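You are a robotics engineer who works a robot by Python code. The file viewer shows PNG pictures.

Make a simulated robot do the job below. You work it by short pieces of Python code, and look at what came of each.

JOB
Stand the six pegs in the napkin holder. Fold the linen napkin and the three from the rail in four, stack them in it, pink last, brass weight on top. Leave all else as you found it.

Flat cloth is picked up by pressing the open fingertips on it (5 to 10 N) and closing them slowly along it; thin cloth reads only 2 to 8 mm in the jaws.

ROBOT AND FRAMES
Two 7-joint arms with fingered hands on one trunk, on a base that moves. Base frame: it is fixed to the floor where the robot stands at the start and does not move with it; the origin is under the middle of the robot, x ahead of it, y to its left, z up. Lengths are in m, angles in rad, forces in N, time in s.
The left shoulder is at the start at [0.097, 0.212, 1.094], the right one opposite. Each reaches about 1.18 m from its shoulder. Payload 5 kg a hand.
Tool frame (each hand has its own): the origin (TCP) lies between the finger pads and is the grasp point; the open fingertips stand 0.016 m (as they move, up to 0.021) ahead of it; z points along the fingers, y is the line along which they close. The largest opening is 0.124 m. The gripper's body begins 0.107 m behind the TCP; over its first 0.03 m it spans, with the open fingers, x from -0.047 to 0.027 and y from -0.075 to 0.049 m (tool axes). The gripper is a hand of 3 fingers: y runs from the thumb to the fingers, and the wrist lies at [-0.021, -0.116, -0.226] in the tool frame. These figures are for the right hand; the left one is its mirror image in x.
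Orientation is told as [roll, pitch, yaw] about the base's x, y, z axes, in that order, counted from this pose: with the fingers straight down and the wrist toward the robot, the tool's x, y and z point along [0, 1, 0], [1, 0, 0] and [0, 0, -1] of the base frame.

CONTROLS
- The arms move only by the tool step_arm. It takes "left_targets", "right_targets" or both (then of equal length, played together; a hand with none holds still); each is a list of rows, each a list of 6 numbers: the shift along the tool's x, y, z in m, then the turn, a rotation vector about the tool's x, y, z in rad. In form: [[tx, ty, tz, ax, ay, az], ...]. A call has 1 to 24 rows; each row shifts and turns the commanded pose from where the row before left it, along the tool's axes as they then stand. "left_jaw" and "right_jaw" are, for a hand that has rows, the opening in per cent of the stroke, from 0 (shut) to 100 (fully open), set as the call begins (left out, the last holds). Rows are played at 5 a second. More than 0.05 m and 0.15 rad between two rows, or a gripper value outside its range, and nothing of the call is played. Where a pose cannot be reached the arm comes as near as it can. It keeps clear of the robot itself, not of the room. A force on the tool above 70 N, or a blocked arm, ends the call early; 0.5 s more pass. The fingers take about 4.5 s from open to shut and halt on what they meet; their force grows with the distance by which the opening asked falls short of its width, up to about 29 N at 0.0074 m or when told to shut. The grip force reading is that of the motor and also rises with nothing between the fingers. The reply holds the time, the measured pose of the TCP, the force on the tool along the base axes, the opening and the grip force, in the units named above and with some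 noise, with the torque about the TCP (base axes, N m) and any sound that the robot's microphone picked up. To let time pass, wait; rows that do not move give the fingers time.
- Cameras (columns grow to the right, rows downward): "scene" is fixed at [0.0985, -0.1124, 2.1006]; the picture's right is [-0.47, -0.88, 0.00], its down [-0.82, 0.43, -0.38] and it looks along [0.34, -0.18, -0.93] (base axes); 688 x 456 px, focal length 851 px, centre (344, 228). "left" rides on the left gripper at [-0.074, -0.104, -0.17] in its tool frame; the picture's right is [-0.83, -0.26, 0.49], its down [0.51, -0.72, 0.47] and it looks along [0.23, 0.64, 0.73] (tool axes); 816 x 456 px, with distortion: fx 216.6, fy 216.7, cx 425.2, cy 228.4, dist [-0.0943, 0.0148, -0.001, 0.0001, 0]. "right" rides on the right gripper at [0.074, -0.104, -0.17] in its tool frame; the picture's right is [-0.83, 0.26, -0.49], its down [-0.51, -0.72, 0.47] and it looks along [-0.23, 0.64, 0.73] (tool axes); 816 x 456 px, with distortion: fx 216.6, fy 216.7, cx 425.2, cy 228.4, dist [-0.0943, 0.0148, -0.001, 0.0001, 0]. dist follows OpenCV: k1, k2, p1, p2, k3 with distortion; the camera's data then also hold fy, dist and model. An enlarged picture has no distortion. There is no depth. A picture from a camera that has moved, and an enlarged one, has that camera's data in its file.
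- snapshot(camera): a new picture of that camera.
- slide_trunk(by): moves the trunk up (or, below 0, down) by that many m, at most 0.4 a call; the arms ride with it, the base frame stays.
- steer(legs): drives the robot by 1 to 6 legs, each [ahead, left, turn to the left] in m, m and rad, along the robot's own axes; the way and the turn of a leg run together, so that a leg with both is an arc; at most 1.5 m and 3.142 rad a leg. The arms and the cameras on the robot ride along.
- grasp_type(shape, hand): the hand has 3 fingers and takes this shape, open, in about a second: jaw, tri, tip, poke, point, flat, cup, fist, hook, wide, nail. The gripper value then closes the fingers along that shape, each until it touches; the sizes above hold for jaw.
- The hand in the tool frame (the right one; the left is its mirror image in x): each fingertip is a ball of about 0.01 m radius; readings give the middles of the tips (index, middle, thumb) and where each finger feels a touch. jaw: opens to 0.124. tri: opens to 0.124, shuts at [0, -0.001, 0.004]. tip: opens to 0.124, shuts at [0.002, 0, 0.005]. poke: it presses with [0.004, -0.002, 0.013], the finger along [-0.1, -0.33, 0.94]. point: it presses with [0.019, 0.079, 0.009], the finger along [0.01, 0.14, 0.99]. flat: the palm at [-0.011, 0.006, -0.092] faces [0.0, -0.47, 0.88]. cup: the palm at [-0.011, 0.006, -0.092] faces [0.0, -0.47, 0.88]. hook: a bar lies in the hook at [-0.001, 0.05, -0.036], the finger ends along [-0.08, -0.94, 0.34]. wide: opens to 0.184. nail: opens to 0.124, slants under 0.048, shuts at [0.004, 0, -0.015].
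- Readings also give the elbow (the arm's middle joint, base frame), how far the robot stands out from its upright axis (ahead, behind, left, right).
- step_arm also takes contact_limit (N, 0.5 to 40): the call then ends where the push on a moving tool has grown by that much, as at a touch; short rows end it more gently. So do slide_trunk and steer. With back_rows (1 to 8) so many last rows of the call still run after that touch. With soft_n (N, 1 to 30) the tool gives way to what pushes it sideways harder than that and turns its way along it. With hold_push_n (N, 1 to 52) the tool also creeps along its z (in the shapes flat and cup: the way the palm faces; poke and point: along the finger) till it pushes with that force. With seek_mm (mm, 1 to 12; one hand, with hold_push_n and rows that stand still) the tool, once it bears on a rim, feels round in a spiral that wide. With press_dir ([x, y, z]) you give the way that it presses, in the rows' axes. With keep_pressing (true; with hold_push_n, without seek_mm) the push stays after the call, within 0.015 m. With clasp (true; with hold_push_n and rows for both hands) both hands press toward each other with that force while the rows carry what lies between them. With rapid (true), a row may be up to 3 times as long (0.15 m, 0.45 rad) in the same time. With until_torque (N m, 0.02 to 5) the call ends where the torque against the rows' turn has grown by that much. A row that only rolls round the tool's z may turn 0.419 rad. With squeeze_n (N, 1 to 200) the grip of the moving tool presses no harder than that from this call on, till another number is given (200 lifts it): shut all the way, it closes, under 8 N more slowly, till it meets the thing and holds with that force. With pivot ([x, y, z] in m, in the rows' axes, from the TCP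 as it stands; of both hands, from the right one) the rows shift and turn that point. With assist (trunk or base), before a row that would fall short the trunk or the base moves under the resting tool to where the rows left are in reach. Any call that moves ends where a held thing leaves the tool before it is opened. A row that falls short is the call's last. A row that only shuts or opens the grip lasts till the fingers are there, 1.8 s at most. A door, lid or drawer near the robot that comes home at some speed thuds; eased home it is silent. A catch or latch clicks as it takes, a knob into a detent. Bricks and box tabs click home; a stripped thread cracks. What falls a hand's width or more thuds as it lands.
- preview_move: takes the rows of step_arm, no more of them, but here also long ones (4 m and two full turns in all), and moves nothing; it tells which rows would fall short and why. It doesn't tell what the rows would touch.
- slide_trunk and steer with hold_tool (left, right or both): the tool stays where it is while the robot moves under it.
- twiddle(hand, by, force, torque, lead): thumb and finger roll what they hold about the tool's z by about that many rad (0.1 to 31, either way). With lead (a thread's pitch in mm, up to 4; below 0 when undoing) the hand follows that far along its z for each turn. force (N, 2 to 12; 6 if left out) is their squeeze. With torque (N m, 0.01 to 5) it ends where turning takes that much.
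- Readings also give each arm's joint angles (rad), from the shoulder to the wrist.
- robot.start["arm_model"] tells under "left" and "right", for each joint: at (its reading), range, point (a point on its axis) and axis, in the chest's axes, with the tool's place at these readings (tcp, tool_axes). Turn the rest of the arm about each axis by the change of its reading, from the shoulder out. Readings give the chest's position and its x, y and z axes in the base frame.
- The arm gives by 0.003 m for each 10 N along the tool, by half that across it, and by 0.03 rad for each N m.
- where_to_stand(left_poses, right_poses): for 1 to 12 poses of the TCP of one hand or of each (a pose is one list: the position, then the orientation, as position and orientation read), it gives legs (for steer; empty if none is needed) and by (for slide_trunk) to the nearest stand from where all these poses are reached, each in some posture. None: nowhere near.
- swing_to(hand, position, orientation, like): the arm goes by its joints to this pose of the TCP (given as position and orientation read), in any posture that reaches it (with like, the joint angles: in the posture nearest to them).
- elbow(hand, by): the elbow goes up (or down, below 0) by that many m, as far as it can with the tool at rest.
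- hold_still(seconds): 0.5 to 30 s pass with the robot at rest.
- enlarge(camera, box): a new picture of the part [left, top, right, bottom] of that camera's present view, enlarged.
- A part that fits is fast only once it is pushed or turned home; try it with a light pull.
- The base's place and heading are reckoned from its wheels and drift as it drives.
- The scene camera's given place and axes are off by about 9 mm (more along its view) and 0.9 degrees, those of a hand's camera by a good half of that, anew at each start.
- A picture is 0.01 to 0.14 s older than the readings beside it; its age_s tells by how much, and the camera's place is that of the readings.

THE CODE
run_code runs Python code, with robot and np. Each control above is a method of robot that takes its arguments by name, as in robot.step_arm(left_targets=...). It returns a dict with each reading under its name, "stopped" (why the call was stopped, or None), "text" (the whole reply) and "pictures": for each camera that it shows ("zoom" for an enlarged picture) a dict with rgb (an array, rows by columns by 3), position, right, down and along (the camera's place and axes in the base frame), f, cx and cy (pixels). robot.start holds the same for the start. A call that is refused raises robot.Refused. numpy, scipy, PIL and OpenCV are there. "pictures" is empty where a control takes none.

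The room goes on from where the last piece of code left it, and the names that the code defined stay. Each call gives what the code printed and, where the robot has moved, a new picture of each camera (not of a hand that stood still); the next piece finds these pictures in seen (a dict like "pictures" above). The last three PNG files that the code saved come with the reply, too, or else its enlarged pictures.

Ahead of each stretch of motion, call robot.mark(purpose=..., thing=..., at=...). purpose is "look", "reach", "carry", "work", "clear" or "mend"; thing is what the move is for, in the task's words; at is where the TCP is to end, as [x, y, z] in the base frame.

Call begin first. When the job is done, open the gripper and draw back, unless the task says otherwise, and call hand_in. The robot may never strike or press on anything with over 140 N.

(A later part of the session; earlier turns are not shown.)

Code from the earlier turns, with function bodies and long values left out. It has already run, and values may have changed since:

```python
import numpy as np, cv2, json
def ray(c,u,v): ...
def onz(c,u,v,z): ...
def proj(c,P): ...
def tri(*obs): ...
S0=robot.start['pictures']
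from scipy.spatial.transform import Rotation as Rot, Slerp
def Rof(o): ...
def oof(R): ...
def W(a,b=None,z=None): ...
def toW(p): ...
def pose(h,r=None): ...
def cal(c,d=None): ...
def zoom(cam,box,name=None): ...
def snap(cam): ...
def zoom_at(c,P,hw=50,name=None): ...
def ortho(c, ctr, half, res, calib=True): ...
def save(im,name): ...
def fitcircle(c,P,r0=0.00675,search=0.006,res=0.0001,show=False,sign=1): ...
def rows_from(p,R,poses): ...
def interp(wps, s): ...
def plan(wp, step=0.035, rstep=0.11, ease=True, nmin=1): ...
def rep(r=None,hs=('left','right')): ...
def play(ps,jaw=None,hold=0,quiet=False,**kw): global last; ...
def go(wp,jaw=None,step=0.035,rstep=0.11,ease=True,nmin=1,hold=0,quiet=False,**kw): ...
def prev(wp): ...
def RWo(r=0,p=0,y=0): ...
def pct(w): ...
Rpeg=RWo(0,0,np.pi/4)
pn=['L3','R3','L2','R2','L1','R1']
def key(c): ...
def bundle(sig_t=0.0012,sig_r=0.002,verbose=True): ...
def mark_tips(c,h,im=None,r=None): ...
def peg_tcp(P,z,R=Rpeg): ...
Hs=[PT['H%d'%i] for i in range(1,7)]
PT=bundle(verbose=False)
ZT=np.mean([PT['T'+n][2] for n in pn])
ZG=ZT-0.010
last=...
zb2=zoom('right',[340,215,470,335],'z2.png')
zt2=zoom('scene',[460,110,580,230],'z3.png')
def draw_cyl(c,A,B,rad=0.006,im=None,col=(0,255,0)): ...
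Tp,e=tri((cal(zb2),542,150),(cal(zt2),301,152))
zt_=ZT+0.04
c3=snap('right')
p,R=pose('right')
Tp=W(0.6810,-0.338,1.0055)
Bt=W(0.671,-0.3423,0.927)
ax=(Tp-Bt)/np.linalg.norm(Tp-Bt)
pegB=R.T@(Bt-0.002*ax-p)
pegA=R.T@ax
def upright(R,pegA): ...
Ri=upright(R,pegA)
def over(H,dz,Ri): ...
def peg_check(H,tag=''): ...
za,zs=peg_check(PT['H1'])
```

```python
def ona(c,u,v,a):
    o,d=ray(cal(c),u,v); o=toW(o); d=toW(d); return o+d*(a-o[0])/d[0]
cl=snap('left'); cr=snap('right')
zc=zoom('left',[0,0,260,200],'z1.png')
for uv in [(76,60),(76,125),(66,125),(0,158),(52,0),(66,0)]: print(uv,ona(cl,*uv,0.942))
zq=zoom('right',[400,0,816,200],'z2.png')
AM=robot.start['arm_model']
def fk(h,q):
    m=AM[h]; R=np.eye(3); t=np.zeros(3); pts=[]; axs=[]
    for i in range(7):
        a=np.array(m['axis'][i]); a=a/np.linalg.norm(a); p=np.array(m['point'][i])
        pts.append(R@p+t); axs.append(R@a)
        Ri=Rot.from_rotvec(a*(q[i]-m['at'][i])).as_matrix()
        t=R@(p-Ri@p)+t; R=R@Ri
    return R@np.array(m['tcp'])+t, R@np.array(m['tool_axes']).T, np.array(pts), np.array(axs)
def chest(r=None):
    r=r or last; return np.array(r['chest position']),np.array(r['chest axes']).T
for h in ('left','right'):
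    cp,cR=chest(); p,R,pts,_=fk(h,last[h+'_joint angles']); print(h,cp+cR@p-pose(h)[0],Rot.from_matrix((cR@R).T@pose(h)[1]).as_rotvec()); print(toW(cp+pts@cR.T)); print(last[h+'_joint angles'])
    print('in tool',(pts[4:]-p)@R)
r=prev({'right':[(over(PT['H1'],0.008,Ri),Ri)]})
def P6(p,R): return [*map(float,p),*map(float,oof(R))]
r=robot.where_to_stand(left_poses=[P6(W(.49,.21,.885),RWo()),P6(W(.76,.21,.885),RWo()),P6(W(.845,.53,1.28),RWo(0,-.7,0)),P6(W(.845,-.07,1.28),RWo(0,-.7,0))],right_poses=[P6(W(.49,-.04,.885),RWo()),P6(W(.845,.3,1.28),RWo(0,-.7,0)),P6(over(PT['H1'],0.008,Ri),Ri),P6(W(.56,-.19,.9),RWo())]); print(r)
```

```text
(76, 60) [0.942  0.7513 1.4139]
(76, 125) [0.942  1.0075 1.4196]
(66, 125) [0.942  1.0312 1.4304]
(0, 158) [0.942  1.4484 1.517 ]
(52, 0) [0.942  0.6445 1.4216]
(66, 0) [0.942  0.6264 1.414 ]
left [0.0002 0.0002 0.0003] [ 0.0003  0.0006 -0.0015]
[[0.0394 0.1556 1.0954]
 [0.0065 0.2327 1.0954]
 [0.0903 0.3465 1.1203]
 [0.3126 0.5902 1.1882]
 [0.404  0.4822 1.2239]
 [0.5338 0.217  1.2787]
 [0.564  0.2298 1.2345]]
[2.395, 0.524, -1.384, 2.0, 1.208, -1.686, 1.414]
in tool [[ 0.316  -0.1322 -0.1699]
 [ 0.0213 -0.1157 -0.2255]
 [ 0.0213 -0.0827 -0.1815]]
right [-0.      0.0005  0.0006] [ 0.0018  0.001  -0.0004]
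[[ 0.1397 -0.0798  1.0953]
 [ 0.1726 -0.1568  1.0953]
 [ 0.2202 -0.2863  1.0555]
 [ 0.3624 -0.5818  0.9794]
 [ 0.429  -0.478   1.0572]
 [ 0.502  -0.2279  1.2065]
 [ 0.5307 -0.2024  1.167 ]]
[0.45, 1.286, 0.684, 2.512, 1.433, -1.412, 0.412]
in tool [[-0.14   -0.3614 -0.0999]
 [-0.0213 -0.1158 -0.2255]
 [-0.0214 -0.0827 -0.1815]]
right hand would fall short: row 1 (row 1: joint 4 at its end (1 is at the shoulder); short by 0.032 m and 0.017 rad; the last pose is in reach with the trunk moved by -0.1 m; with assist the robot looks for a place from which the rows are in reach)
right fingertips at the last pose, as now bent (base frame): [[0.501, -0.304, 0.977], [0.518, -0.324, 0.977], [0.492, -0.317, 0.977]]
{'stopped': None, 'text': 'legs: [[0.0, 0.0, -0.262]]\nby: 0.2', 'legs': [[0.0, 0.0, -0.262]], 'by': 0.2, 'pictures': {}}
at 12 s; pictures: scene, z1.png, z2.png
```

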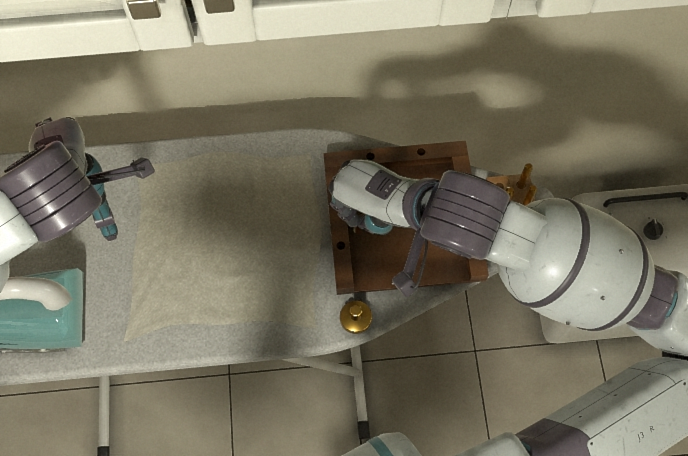

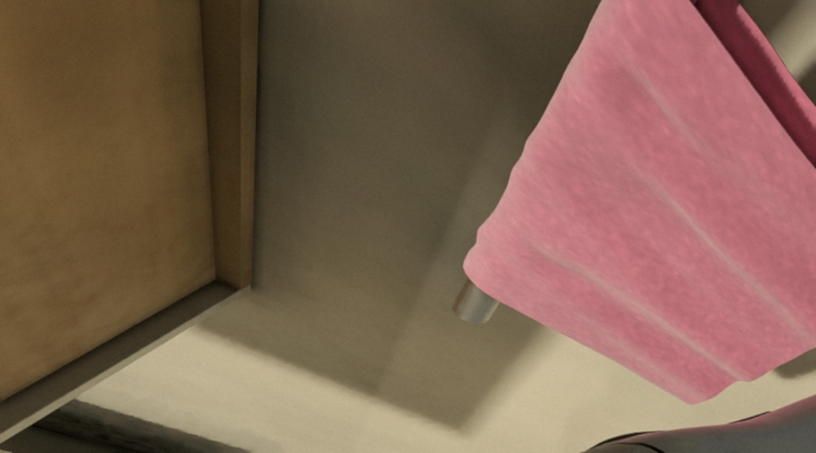

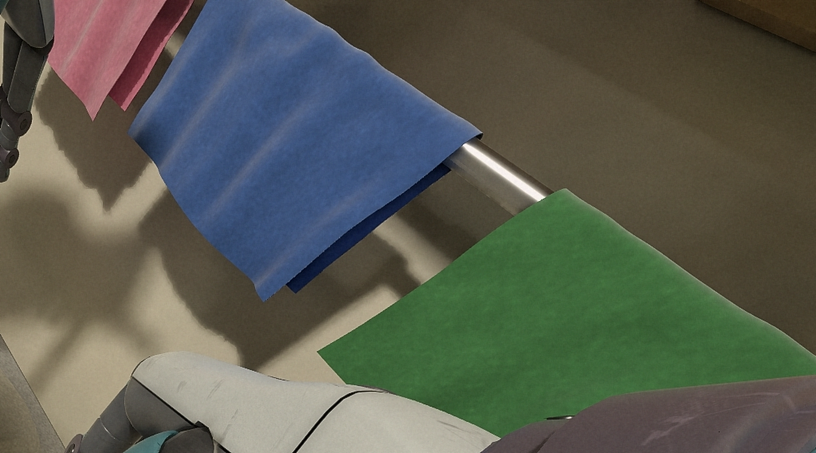

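```python
robot.mark(purpose='carry',thing='first peg (stance for the whole board)',at=list(over(PT['H1'],0.008,Ri)))
last=robot.steer(legs=[[-0.11,0.05,-0.403]],hold_tool='both'); rep(); print(last['robot x, y, heading'],last['chest position'])
if not last['stopped']:
    last=robot.slide_trunk(by=0.15,hold_tool='both'); rep(); print(last['text'])
for h in ('left','right'):
    cp,cR=chest(); p,R,pts,_=fk(h,last[h+'_joint angles']); print(toW(cp+pts@cR.T)[[1,3,5]])
```

```text
l W [0.6459 0.2415 1.0526] rpyW [0.004 0.005 0.396] F [-0.1  0.1  0.2] open 0.1237 g 0.1 elbW [0.31 0.58 1.16] t 16.4
r W [ 0.5944 -0.1206  0.9962] rpyW [-0.05  -0.126  0.782] F [-0.2 -0.2 -0.4] open 0.0 g 8.5 elbW [ 0.21 -0.54  1.33] t 16.4
  | right_touch: [[0.0026, 0.0017, 0.0042], [-0.0101, 0.0089, 0.0049], [0.0006, 0.0003, 0.0032]]
[-0.0967, 0.0697, -0.412] [-0.0236, 0.0388, 1.1046]
l W [0.6461 0.2419 1.0512] rpyW [0.003 0.007 0.396] F [-0.2  0.1  0.1] open 0.1237 g 0.1 elbW [0.29 0.58 1.26] t 19.3
r W [ 0.5948 -0.1204  0.9953] rpyW [-0.05  -0.126  0.78 ] F [ 0.  -0.1 -0.6] open 0.0 g 8.2 elbW [ 0.25 -0.51  1.44] t 19.3
  | right_touch: [-, [-0.0096, 0.0088, 0.0048], -]
clock: 19.3
left_position: [0.6892, -0.0309, 1.0512]
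left_orientation: [0.003, 0.007, -0.007]
left_contact_force: [-0.1, 0.2, 0.1]
left_ft_torque: [-0.02, -0.01, -0.01]
left_opening: 0.1237
left_gripper_force: 0.1
left_shape: jaw
left_fingertips: [[-0.0093, 0.0709, 0.0041], [0.0159, 0.072, 0.0051], [0.0003, -0.0718, 0.0022]]
left_joint angles: [2.112, 0.881, -1.559, 1.941, 0.997, -1.539, 1.454]
left_elbow: [0.4929, 0.4251, 1.2572]
right_position: [0.4999, -0.344, 0.9953]
right_orientation: [-0.05, -0.126, 0.377]
right_contact_force: [0.0, -0.1, -0.6]
right_ft_torque: [0.02, -0.02, 0.02]
right_opening: 0.0
right_gripper_force: 8.2
right_shape: jaw
right_fingertips: [[0.0094, 0.0049, 0.0034], [-0.0159, 0.0127, 0.0062], [0.0002, -0.0078, 0.003]]
right_touch: [-, [-0.0096, 0.0088, 0.0048], -]
right_joint angles: [-0.41, 2.354, 0.609, 2.03, 1.302, -0.279, 0.606]
right_elbow: [0.027, -0.5651, 1.4352]
trunk travel left (down, up): [-0.432, 0.132]
robot x, y, heading: [-0.0966, 0.0697, -0.412]
stands out: [0.85, 0.26, 0.64, 0.63]
chest position: [-0.0472, 0.0494, 1.2452]
chest axes: [[0.8161, -0.3486, -0.461], [0.3928, 0.9196, 0.0], [0.4239, -0.1811, 0.8874]]
[[-0.0449  0.2386  1.236 ]
 [ 0.2868  0.5846  1.257 ]
 [ 0.533   0.2168  1.2774]]
[[-0.0452 -0.1848  1.236 ]
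 [ 0.2466 -0.5095  1.435 ]
 [ 0.4996 -0.2276  1.2052]]
at 19 s; pictures: scene
```

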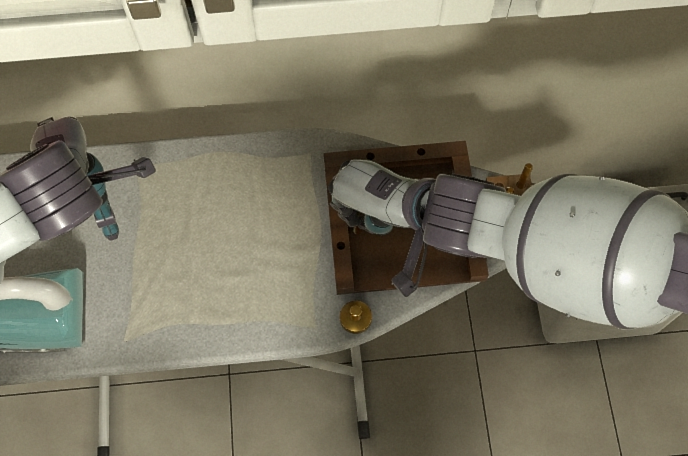

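```python
c4=snap('right')
V4={}
for i in (0,3,4,5):
    H=PT['H%d'%(i+1)]; c=zoom_at(c4,H,36); uv,Pw,r,im=fitcircle(c,H,r0=0.0065,search=0.008); V4[i]=(c,uv); print(i+1,Pw-toW(H),r)
zs_=zoom('scene',[320,140,440,260]); save(mark_tips(zs_,'right'),'z3.png')
za,zs=peg_check(PT['H1'])
print(snap('scene')['position'])
```

```text
1 [-0.0016 -0.0003  0.    ] 0.006501364839051635
4 [-0.0028 -0.0006  0.    ] 0.0064301503321286336
5 [-0.0029 -0.0003  0.    ] 0.006503081551427428
6 [-0.0026 -0.0002  0.    ] 0.006528330024969938
[ 0.0985 -0.1124  2.1006]
at 19 s; pictures: z3.png, z1.png, z2.png
```

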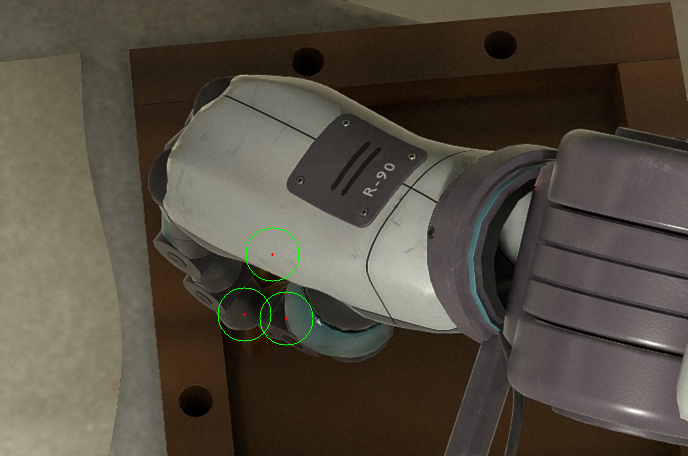

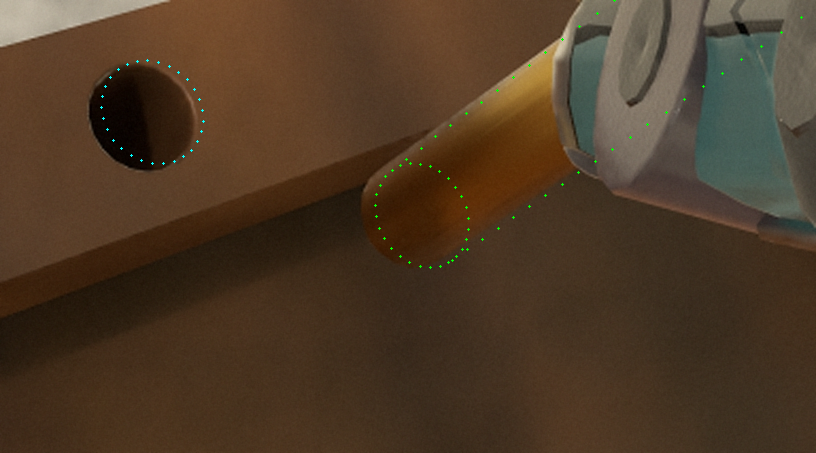

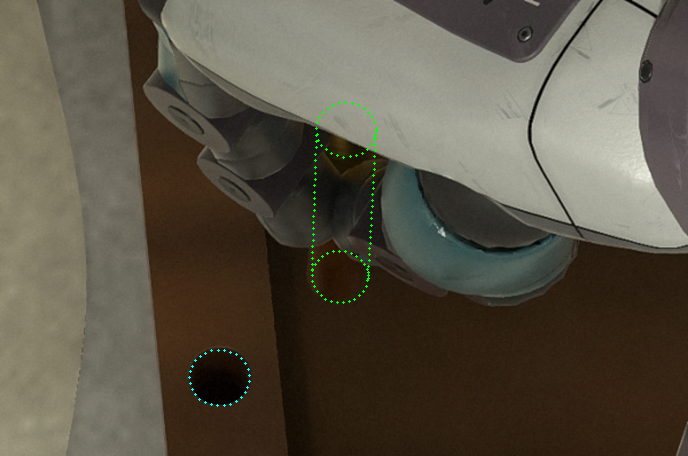

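```python
def tip_from_px(z,u,v,zt):
    p,R=pose('right'); o,d=ray(cal(z),u,v); o=R.T@(o-p); d=R.T@d
    return o+d*(zt-o[2])/d[2]
ring=tip_from_px(za,413,210,pegB[2]-0.002+0.001); print(ring,pegB)
pegB=ring-0.002*pegA
H1=PT['H1']+W(-0.0016,-0.0003,0)
go({'right':[(over(H1+W(0,-0.006,0),0.014,Ri),Ri),(over(H1,0.004,Ri),Ri)]},step=0.012,hold=1)
za,zs=peg_check(H1)
```

```text
[-0.0012  0.0001  0.0679] [-0.002  -0.0006  0.0689]
r W [ 0.5823 -0.0944  0.9776] rpyW [-0.052 -0.124  0.78 ] F [-0.2 -0.3 -0.7] open 0.0 g 8.3 elbW [ 0.26 -0.51  1.41] t 20.6
  | right_touch: [[0.0039, 0.0021, 0.0034], [-0.0101, 0.0082, 0.0047], [0.0006, -0.0001, 0.0045]]
  | right joints allow a turn about the tool's z of: [2.094, 0.0]
at 21 s; pictures: scene, right, z1.png, z2.png
```

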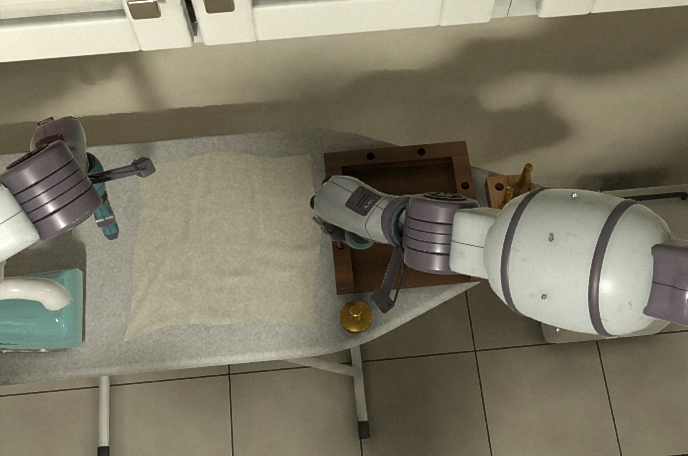

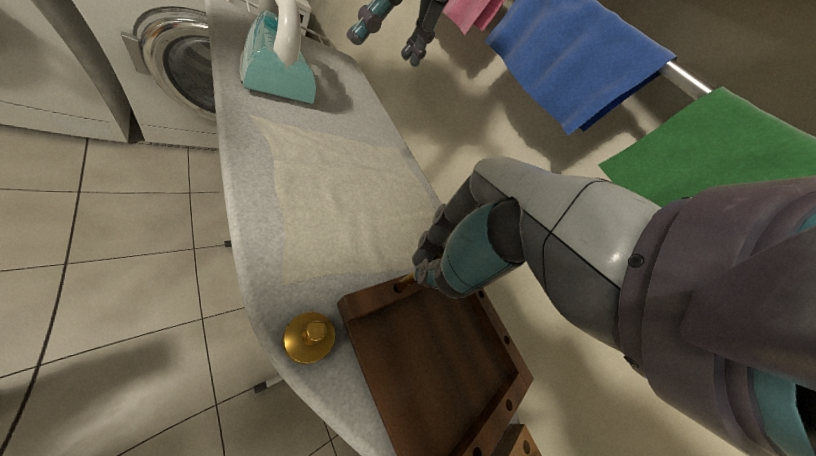

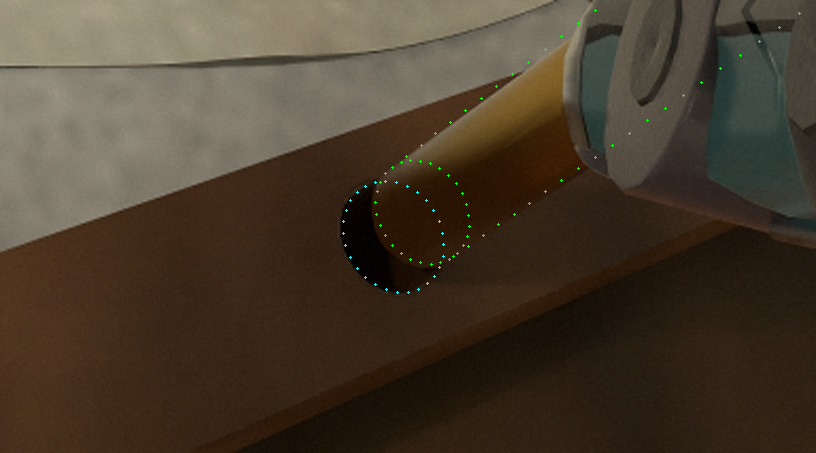

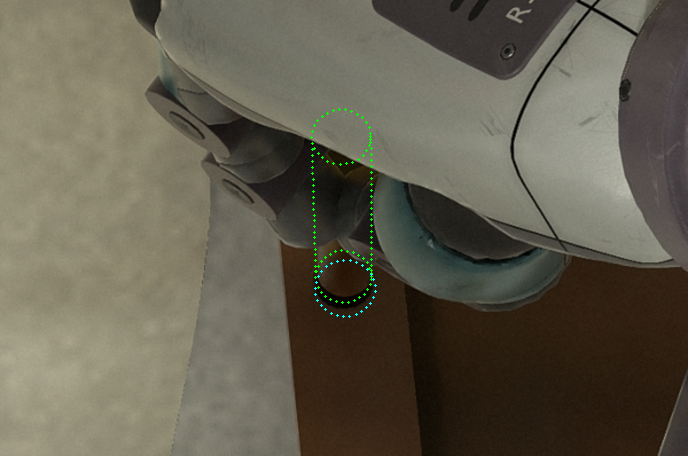

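```python
robot.mark(purpose='work',thing='first peg into its hole',at=list(over(H1,-0.02,Ri)))
go({'right':[(over(H1,-0.024,Ri),Ri)]},step=0.003,ease=False,contact_limit=3)
p,R=pose('right'); print('tip depth',(p+R@pegB)[2]-H1[2]); print(last['right_fingertips'])
za,zs=peg_check(H1)
```

```text
STOPPED: stopped in row 10 (right hand): the force on the tool changed by as much as was asked; the commanded pose now lies on the row's line, as far along as the tool got
r W [ 0.5811 -0.0948  0.9538] rpyW [-0.059 -0.131  0.79 ] F [ 0.1 -0.2  0.3] open 0.0004 g 9.7 elbW [ 0.27 -0.52  1.38] t 23.2
  | right_touch: [[0.0016, 0.0043, 0.0037], [-0.0101, 0.0094, 0.0054], [-0.0013, 0.0006, 0.004]]
  | right joints allow a turn about the tool's z of: [2.094, -0.175]
  | stopped in row 10 (right hand): the force on the tool changed by as much as was asked; the commanded pose now lies on the row's line, as far along as the tool got
tip depth -0.01899560408977674
[[0.0078, 0.0048, 0.0026], [-0.0159, 0.0127, 0.0062], [0.0005, -0.0078, 0.0023]]
at 23 s; pictures: scene, right, z1.png, z2.png
```

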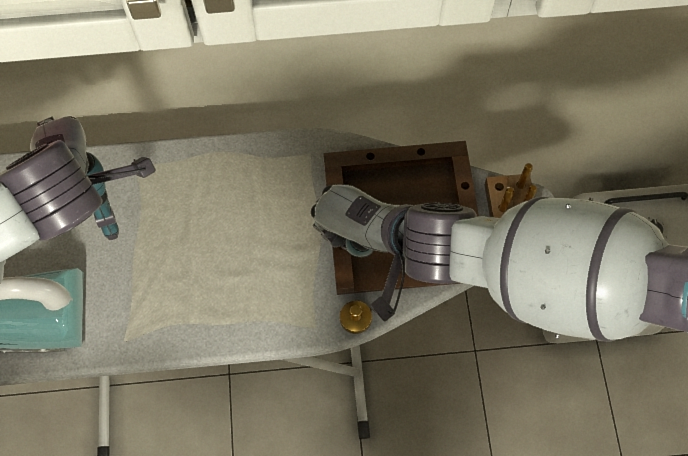

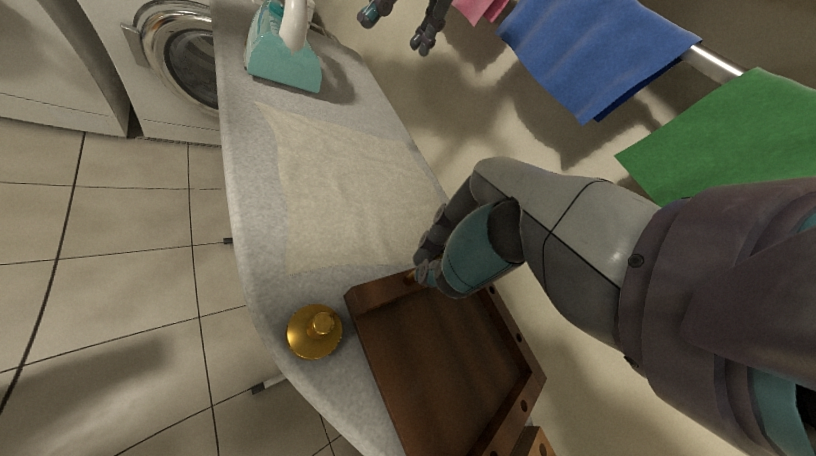

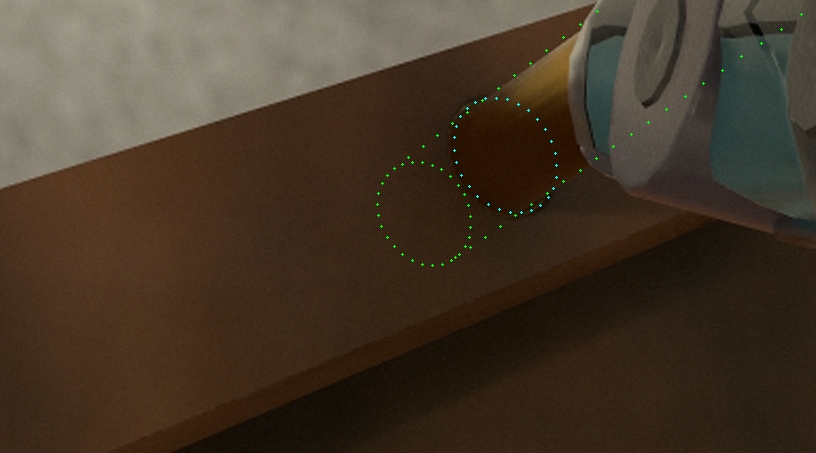

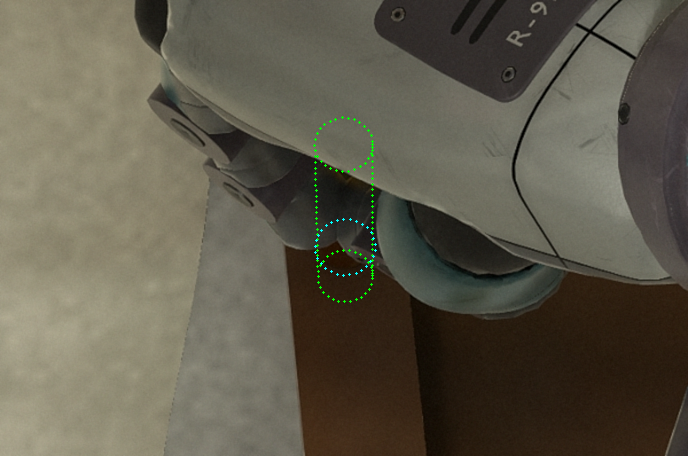

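```python
p,R=pose('right')
robot.mark(purpose='clear',thing='first peg',at=list(p+[0,0,0.04]))
last=robot.step_arm(right_targets=[[0.]*6],right_jaw=pct(0.022)); rep(hs=['right'])
go({'right':[(p+[0,0,0.03],R),(p+W(0,-0.03,0.05),Rpeg)]},step=0.02)
DW=W(-0.002,-0.0003,0)
robot.mark(purpose='reach',thing='second peg',at=list(PT['TL2']+DW-[0,0,0.01]))
last=robot.grasp_type(shape='tip',hand='right'); print(last['right_fingertips'])
GOFF=np.array([0.002,0.0,0])
go({'right':[(peg_tcp(PT['TL2']+DW,ZT+0.04),Rpeg),(peg_tcp(PT['TL2']+DW,ZT+0.024),Rpeg)]},jaw={'right':pct(0.028)},step=0.018,hold=1)
print(last['right_fingertips'])
def peg_pre(names):
    c=snap('right'); z=zoom('right',[330,200,480,350]); im=mark_tips(z,'right')
    for n in names:
        u,v=proj(cal(z),PT['T'+n]+DW); cv2.circle(im,(int(u),int(v)),2,(255,0,0),-1)
    save(im,'z1.png')
    zs=zoom('scene',[460,130,580,250]); save(mark_tips(zs,'right'),'z2.png')
    for i in (5,6):
        H=PT['H%d'%i]; zz=zoom_at(c,H,36); uv,Pw,r,im=fitcircle(zz,H,r0=0.0065,search=0.008); print(i,Pw-toW(H),r)
    return z,zs
zp,zs=peg_pre(pn[1:])
```

```text
r W [ 0.5812 -0.0947  0.9538] rpyW [-0.058 -0.131  0.791] F [-0.  -0.2 -0.5] open 0.0231 g 0.1 elbW [ 0.27 -0.52  1.38] t 24.5
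  | right joints allow a turn about the tool's z of: [2.094, -0.175]
r W [ 0.5811 -0.1258  1.0036] rpyW [0.002 0.    0.781] F [-0.1  0.2 -0.5] open 0.0231 g 0.1 elbW [ 0.25 -0.51  1.43] t 26.0
  | right joints allow a turn about the tool's z of: [0.0, 0.0]
[[0.0001, 0.0707, 0.0038], [-0.0128, -0.0019, -0.0533], [0.0001, -0.0714, 0.0033]]
r W [ 0.6375 -0.3435  0.9888] rpyW [0.004 0.    0.783] F [-0.1 -0.3 -0.4] open 0.0294 g 0.2 elbW [ 0.17 -0.6   1.33] t 30.3
  | right joints allow a turn about the tool's z of: [3.142, -2.618]
[[0.0016, 0.0239, 0.0055], [-0.0127, -0.0039, -0.0571], [-0.0007, -0.025, 0.003]]
5 [-0.0038  0.0003  0.    ] 0.0064438400401970585
6 [-0.0032  0.0003  0.    ] 0.006529293284980171
at 30 s; pictures: scene, right, z1.png, z2.png
```

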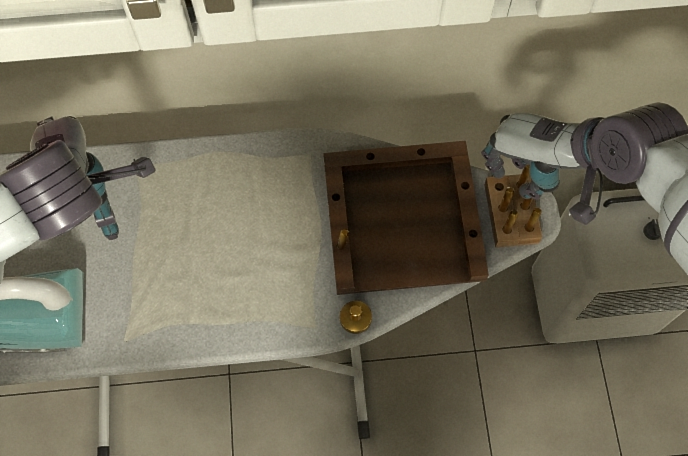

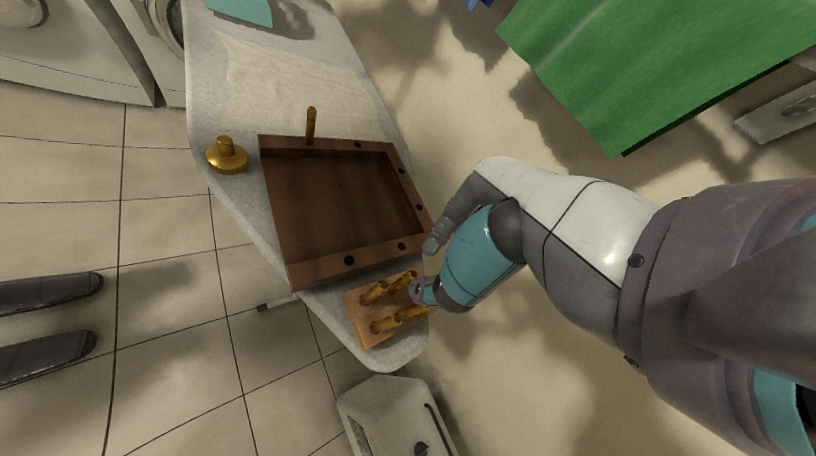

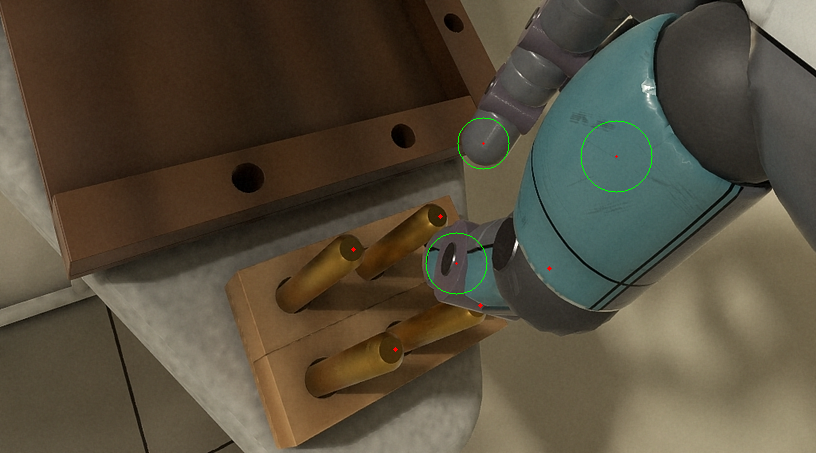

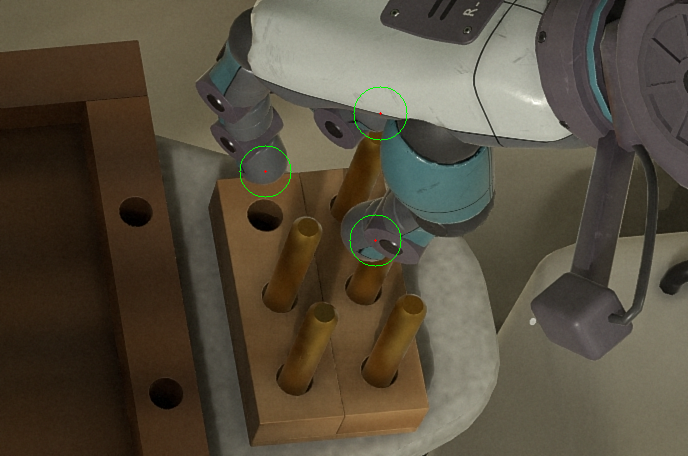

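```python
DW=W(-0.0033,0.0003,0); GOFF=np.array([0.001,0.0,0])
def grab_peg(n,Rg=Rpeg):
    global last,Pg
    Pg=PT['T'+n]+DW
    go({'right':[(peg_tcp(Pg,ZT+0.018,Rg),Rg),(peg_tcp(Pg,ZG,Rg),Rg)]},jaw={'right':pct(0.024)},step=0.008,contact_limit=4,quiet=True)
    if last['stopped']: return False
    last=robot.step_arm(right_targets=[[0.]*6]*2,right_jaw=0,squeeze_n=10); rep(hs=['right']); print(last['right_fingertips'])
    return 0.005<last['right_opening']<0.015
if grab_peg('L2'):
    p,R=pose('right'); pegB=R.T@(Pg-[0,0,0.08]-p); pegA=R.T@np.array([0,0,1.]); print(pegB)
    robot.mark(purpose='carry',thing='second peg',at=list(peg_tcp(PT['H2'],ZG)))
    go({'right':[(p+[0,0,0.036],Rpeg)]},step=0.009)
    za,zs=peg_check(PT['H5']+DW)
```

```text
r W [ 0.6344 -0.343   0.9551] rpyW [-0.004 -0.007  0.792] F [ 0.2 -0.   0.3] open 0.0065 g 10.6 elbW [ 0.18 -0.6   1.32] t 34.0
  | right_touch: [[0.003, 0.0048, 0.0043], -, [0.001, -0.0081, 0.0029]]
  | right joints allow a turn about the tool's z of: [0.349, -2.618]
[[0.0034, 0.0111, 0.0053], [-0.013, -0.0054, -0.0663], [-0.0009, -0.0164, 0.0021]]
[ 0.0012 -0.      0.0709]
r W [ 0.6345 -0.3428  0.9913] rpyW [-0.002  0.007  0.784] F [-0.   0.1 -0.8] open 0.0063 g 9.7 elbW [ 0.17 -0.6   1.34] t 35.6
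  | right_touch: [[0.0023, 0.0041, 0.0057], -, [0.0001, -0.0087, 0.0034]]
  | right joints allow a turn about the tool's z of: [3.142, -2.618]
at 36 s; pictures: scene, right, z1.png, z2.png
```

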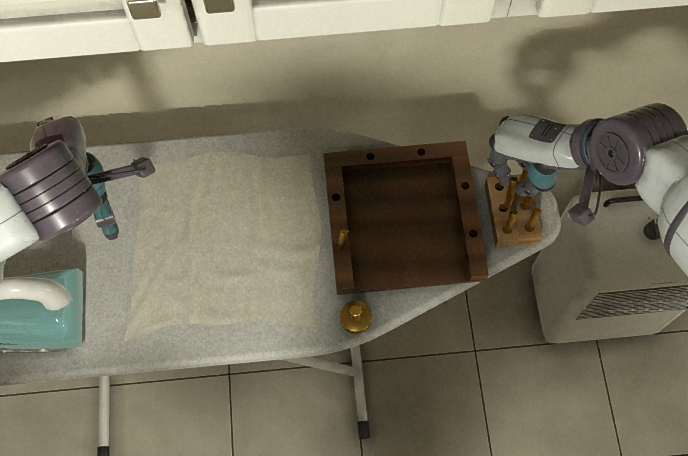

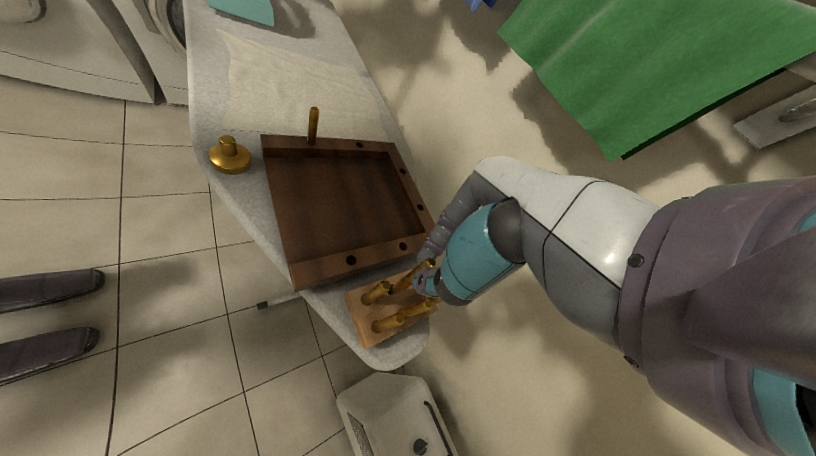

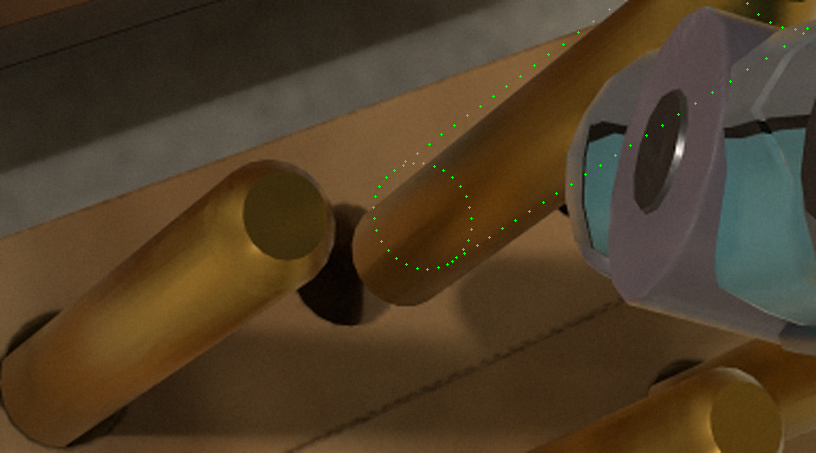

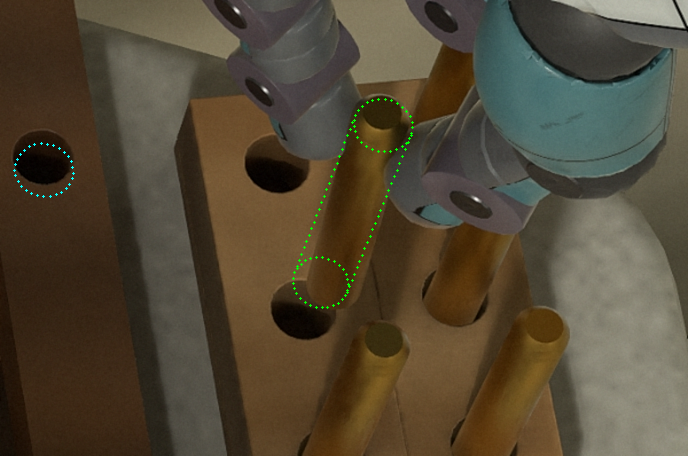

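```python
def cals(c):
    e=cal(c)
    if c['cam']=='scene': e['position']=e['position']+DW
    return e
p,R=pose('right'); Bn=p+R@pegB
for dz in (0.002,):
    b1=onz(cal(za),404,250,Bn[2]+dz); b2=onz(cals(zs),331,284,Bn[2]+dz); print(toW(b1),toW(b2),toW(Bn))
t2=onz(cals(zs),381,113,Bn[2]+0.08); print(toW(t2)); print(toW(tri((cal(za),404,250),(cals(zs),331,284))[0]))
```

```text
[ 0.6297 -0.3452  0.9224] [ 0.6296 -0.3443  0.9224] [ 0.6334 -0.3424  0.9204]
[ 0.6338 -0.3414  1.0004]
[ 0.6308 -0.3449  0.92  ]
at 36 s; pictures: none, as the robot has not moved
```

```python
def set_peg(ringW,topW):
    global pegA,pegB,Ri
    p,R=pose('right'); Bt=W(ringW); Tp=W(topW); ax=(Tp-Bt)/np.linalg.norm(Tp-Bt)
    pegB=R.T@(Bt-0.002*ax-p); pegA=R.T@ax; Ri=upright(R,pegA); print('pegB',pegB,'pegA',pegA)
set_peg([0.6298,-0.345,0.9220],[0.6338,-0.3414,1.0])
def to_hole(i,via=[]):
    global Hc,za,zs
    H=PT['H%d'%i]+W(-0.0022,0,0)
    d=H-pose('right')[0]; d[2]=0; d/=np.linalg.norm(d)
    go({'right':[(over(v,0,Ri),Ri) for v in via]+[(over(H-0.02*d,0.022,Ri),Ri),(over(H,0.016,Ri),Ri)]},step=0.028,hold=1)
    c=snap('right'); zz=zoom_at(c,H,36); uv,Pw,r,im=fitcircle(zz,H,r0=0.0065,search=0.005); print('hole',Pw-toW(PT['H%d'%i]),r)
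    Hc=W(Pw); za,zs=peg_check(Hc); save(im,'z3.png')
to_hole(2)
```

```text
pegB [ 0.0019 -0.0045  0.0713] pegA [-0.0055  0.0618 -0.9981]
r W [ 0.6717 -0.092   0.9907] rpyW [-0.007 -0.059  0.778] F [-0.3 -0.4 -0.8] open 0.0078 g 10.2 elbW [ 0.3  -0.48  1.38] t 38.5
  | right_touch: [[0.003, 0.0041, 0.0049], -, [0.0028, -0.0081, 0.0038]]
  | right joints allow a turn about the tool's z of: [0.0, -1.396]
hole [-0.0027 -0.      0.    ] 0.00640488348925357
at 38 s; pictures: scene, right, z1.png, z2.png, z3.png
```

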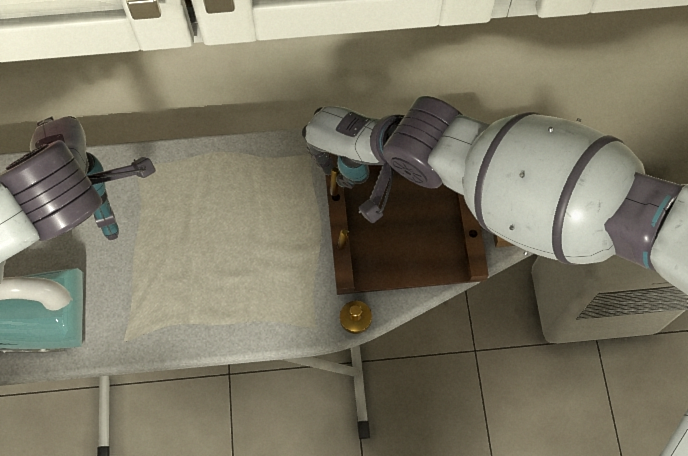

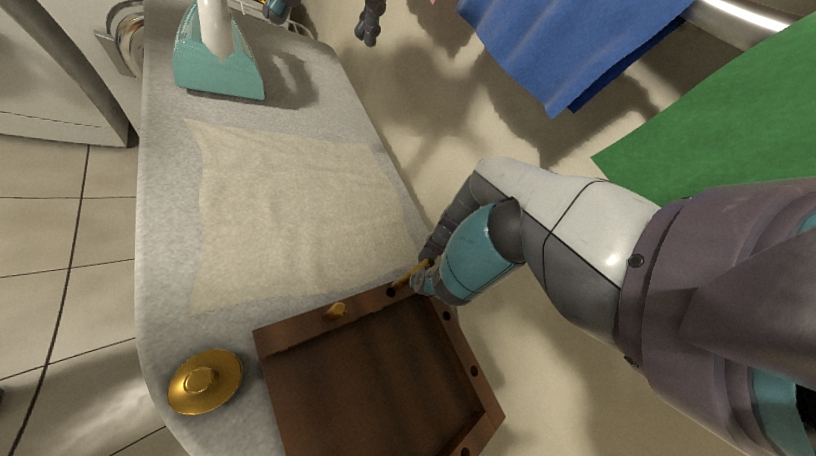

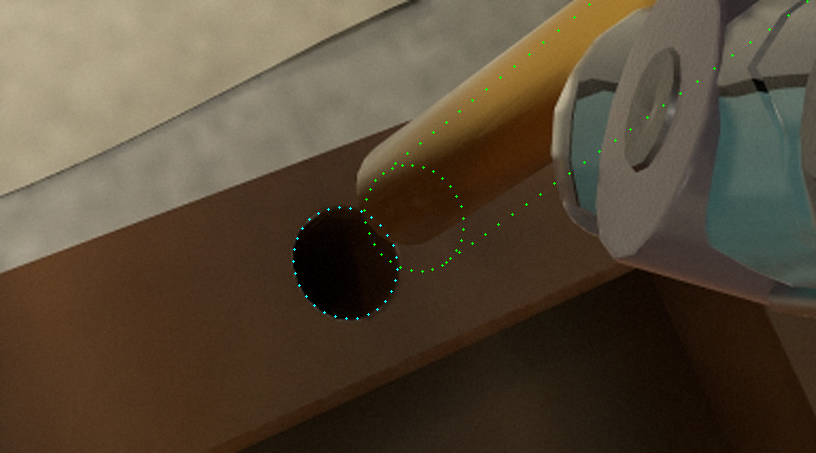

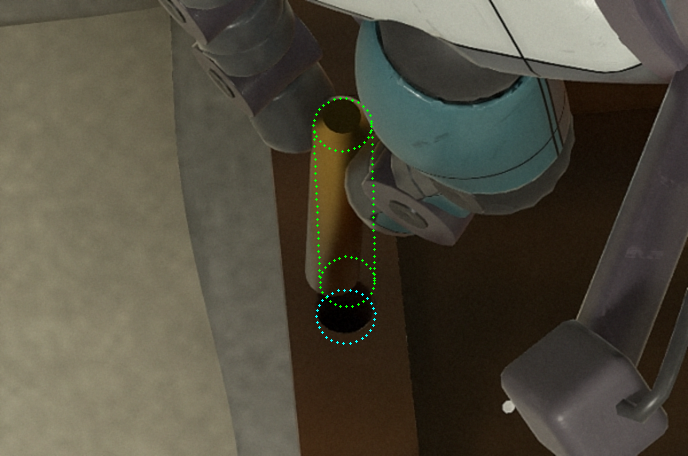

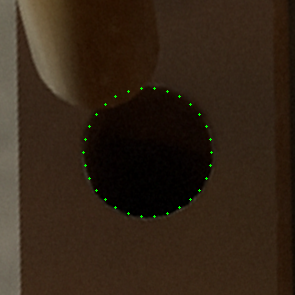

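```python
def remeasure(ur,us,ut):
    p,R=pose('right'); Bn=p+R@pegB
    b1=onz(cal(za),*ur,Bn[2]+0.002); 
    b2=onz(cals(zs),*us,Bn[2]+0.002); t2=onz(cals(zs),*ut,Bn[2]+0.08)
    print('ring',toW(b1),toW(b2),'was',toW(Bn),'top',toW(t2))
    set_peg(toW(b1),toW(t2+b1-b2))
def insert(name):
    global za,zs
    robot.mark(purpose='work',thing=name+' into its hole',at=list(over(Hc,-0.02,Ri)))
    go({'right':[(over(Hc,0.005,Ri),Ri),(over(Hc,-0.024,Ri),Ri)]},step=0.004,rstep=0.03,ease=False,contact_limit=3)
    p,R=pose('right'); d=(p+R@pegB)[2]-Hc[2]; print('tip depth',d)
    za,zs=peg_check(Hc); return d
remeasure((405,192),(332,267),(342,116))
insert('second peg')
```

```text
ring [ 0.6706 -0.0882  0.9212] [ 0.671  -0.0878  0.9212] was [ 0.6705 -0.0912  0.9192] top [ 0.6693 -0.0907  0.9992]
pegB [ 0.004  -0.0022  0.0714] pegA [-0.018   0.0176 -0.9997]
STOPPED: stopped in row 10 (right hand): the force on the tool changed by as much as was asked; the commanded pose now lies on the row's line, as far along as the tool got
r W [ 0.6737 -0.0916  0.9567] rpyW [-0.014 -0.021  0.782] F [-0.1 -0.   0.2] open 0.0069 g 10.1 elbW [ 0.31 -0.48  1.36] t 41.1
  | right_touch: [[0.0028, 0.0036, 0.0048], -, [0.001, -0.0078, 0.0035]]
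  | right joints allow a turn about the tool's z of: [0.0, -1.222]
  | stopped in row 10 (right hand): the force on the tool changed by as much as was asked; the commanded pose now lies on the row's line, as far along as the tool got
tip depth -0.01842783036061313
at 41 s; pictures: scene, right, z1.png, z2.png
```

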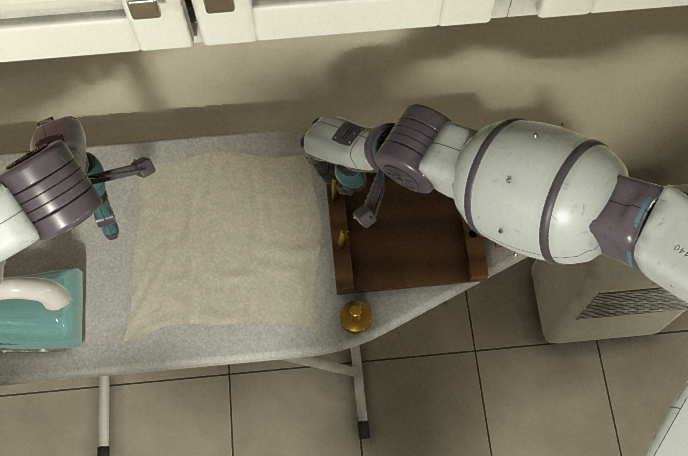

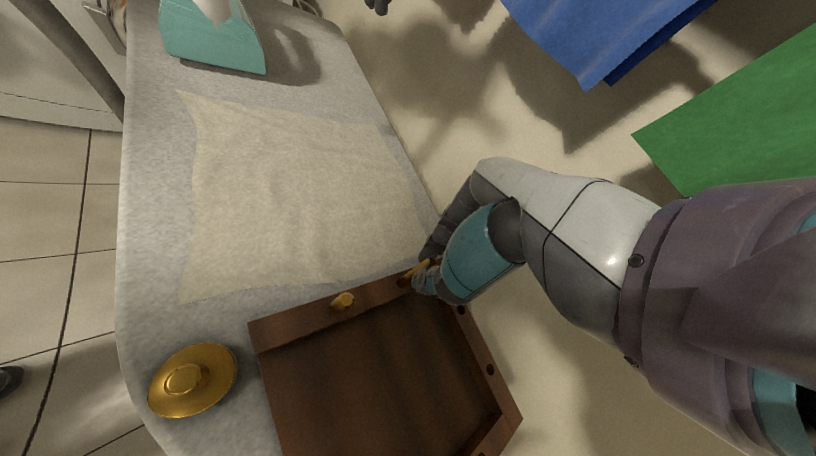

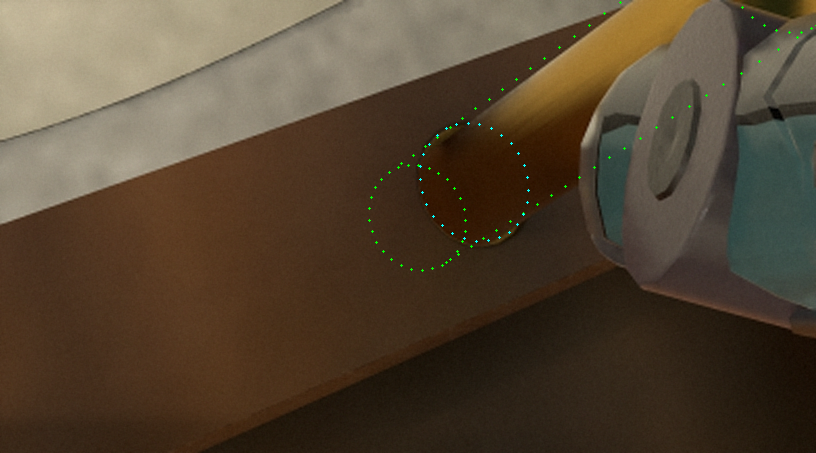

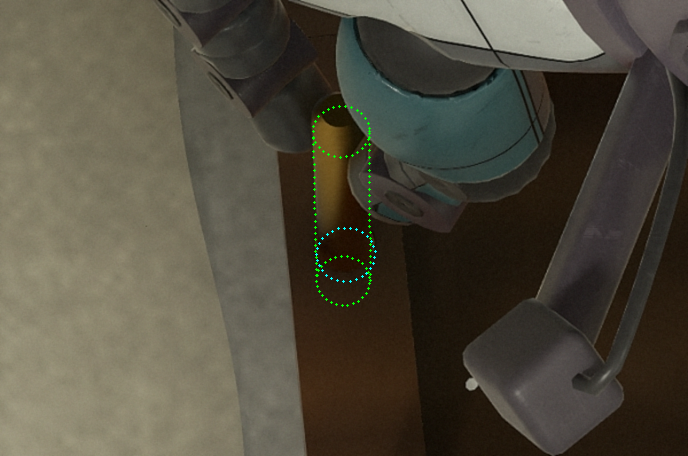

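```python
def next_peg(n,i,name,prevname,via=[]):
    global last,pegA,pegB,Ri
    p,R=pose('right')
    robot.mark(purpose='clear',thing=prevname,at=list(p+[0,0,0.035]))
    last=robot.step_arm(right_targets=[[0.]*6],right_jaw=pct(0.024))
    P=PT['T'+n]+DW
    robot.mark(purpose='reach',thing=name,at=list(peg_tcp(P,ZG)))
    q=peg_tcp(P,ZT+0.04); d=q-p; d[2]=0; d/=np.linalg.norm(d)
    go({'right':[(p+[0,0,0.036],Rpeg),(p+0.015*d+[0,0,0.046],Rpeg),(q-0.012*d,Rpeg),(peg_tcp(P,ZT+0.026),Rpeg)]},step=0.03,quiet=True)
    if last['stopped']: return
    if not grab_peg(n): print('no grip'); return
    p,R=pose('right'); pegB=np.array([0.003,-0.003,0.0712]); pegA=np.array([-0.01,0.03,-1.]); pegA/=np.linalg.norm(pegA); Ri=upright(Rpeg,pegA)
    robot.mark(purpose='carry',thing=name,at=list(peg_tcp(PT['H%d'%i],ZG)))
    go({'right':[(p+[0,0,0.036],Rpeg)]},step=0.012,quiet=True)
    if last['stopped']: return
    to_hole(i,via)
next_peg('L1',3,'third peg','second peg')
```

```text
r W [ 0.5985 -0.3428  0.9546] rpyW [-0.005  0.005  0.785] F [ 0.1 -0.1 -0.6] open 0.0082 g 10.4 elbW [ 0.15 -0.62  1.3 ] t 49.3
  | right_touch: [[0.002, 0.0065, 0.0053], -, [0.0008, -0.0059, 0.0039]]
  | right joints allow a turn about the tool's z of: [3.142, -2.793]
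[[0.0027, 0.0129, 0.0055], [-0.0123, -0.0054, -0.0646], [0.0001, -0.014, 0.0032]]
r W [ 0.739  -0.1503  0.9915] rpyW [-0.009 -0.03   0.787] F [-0.1 -0.1 -0.5] open 0.008 g 10.2 elbW [ 0.31 -0.49  1.34] t 53.3
  | right_touch: [[0.0032, 0.0055, 0.0052], -, [0.0016, -0.0069, 0.0031]]
  | right joints allow a turn about the tool's z of: [0.175, -1.047]
hole [-0.0023 -0.      0.    ] 0.006434229954489789
at 53 s; pictures: scene, right, z1.png, z2.png, z3.png
```

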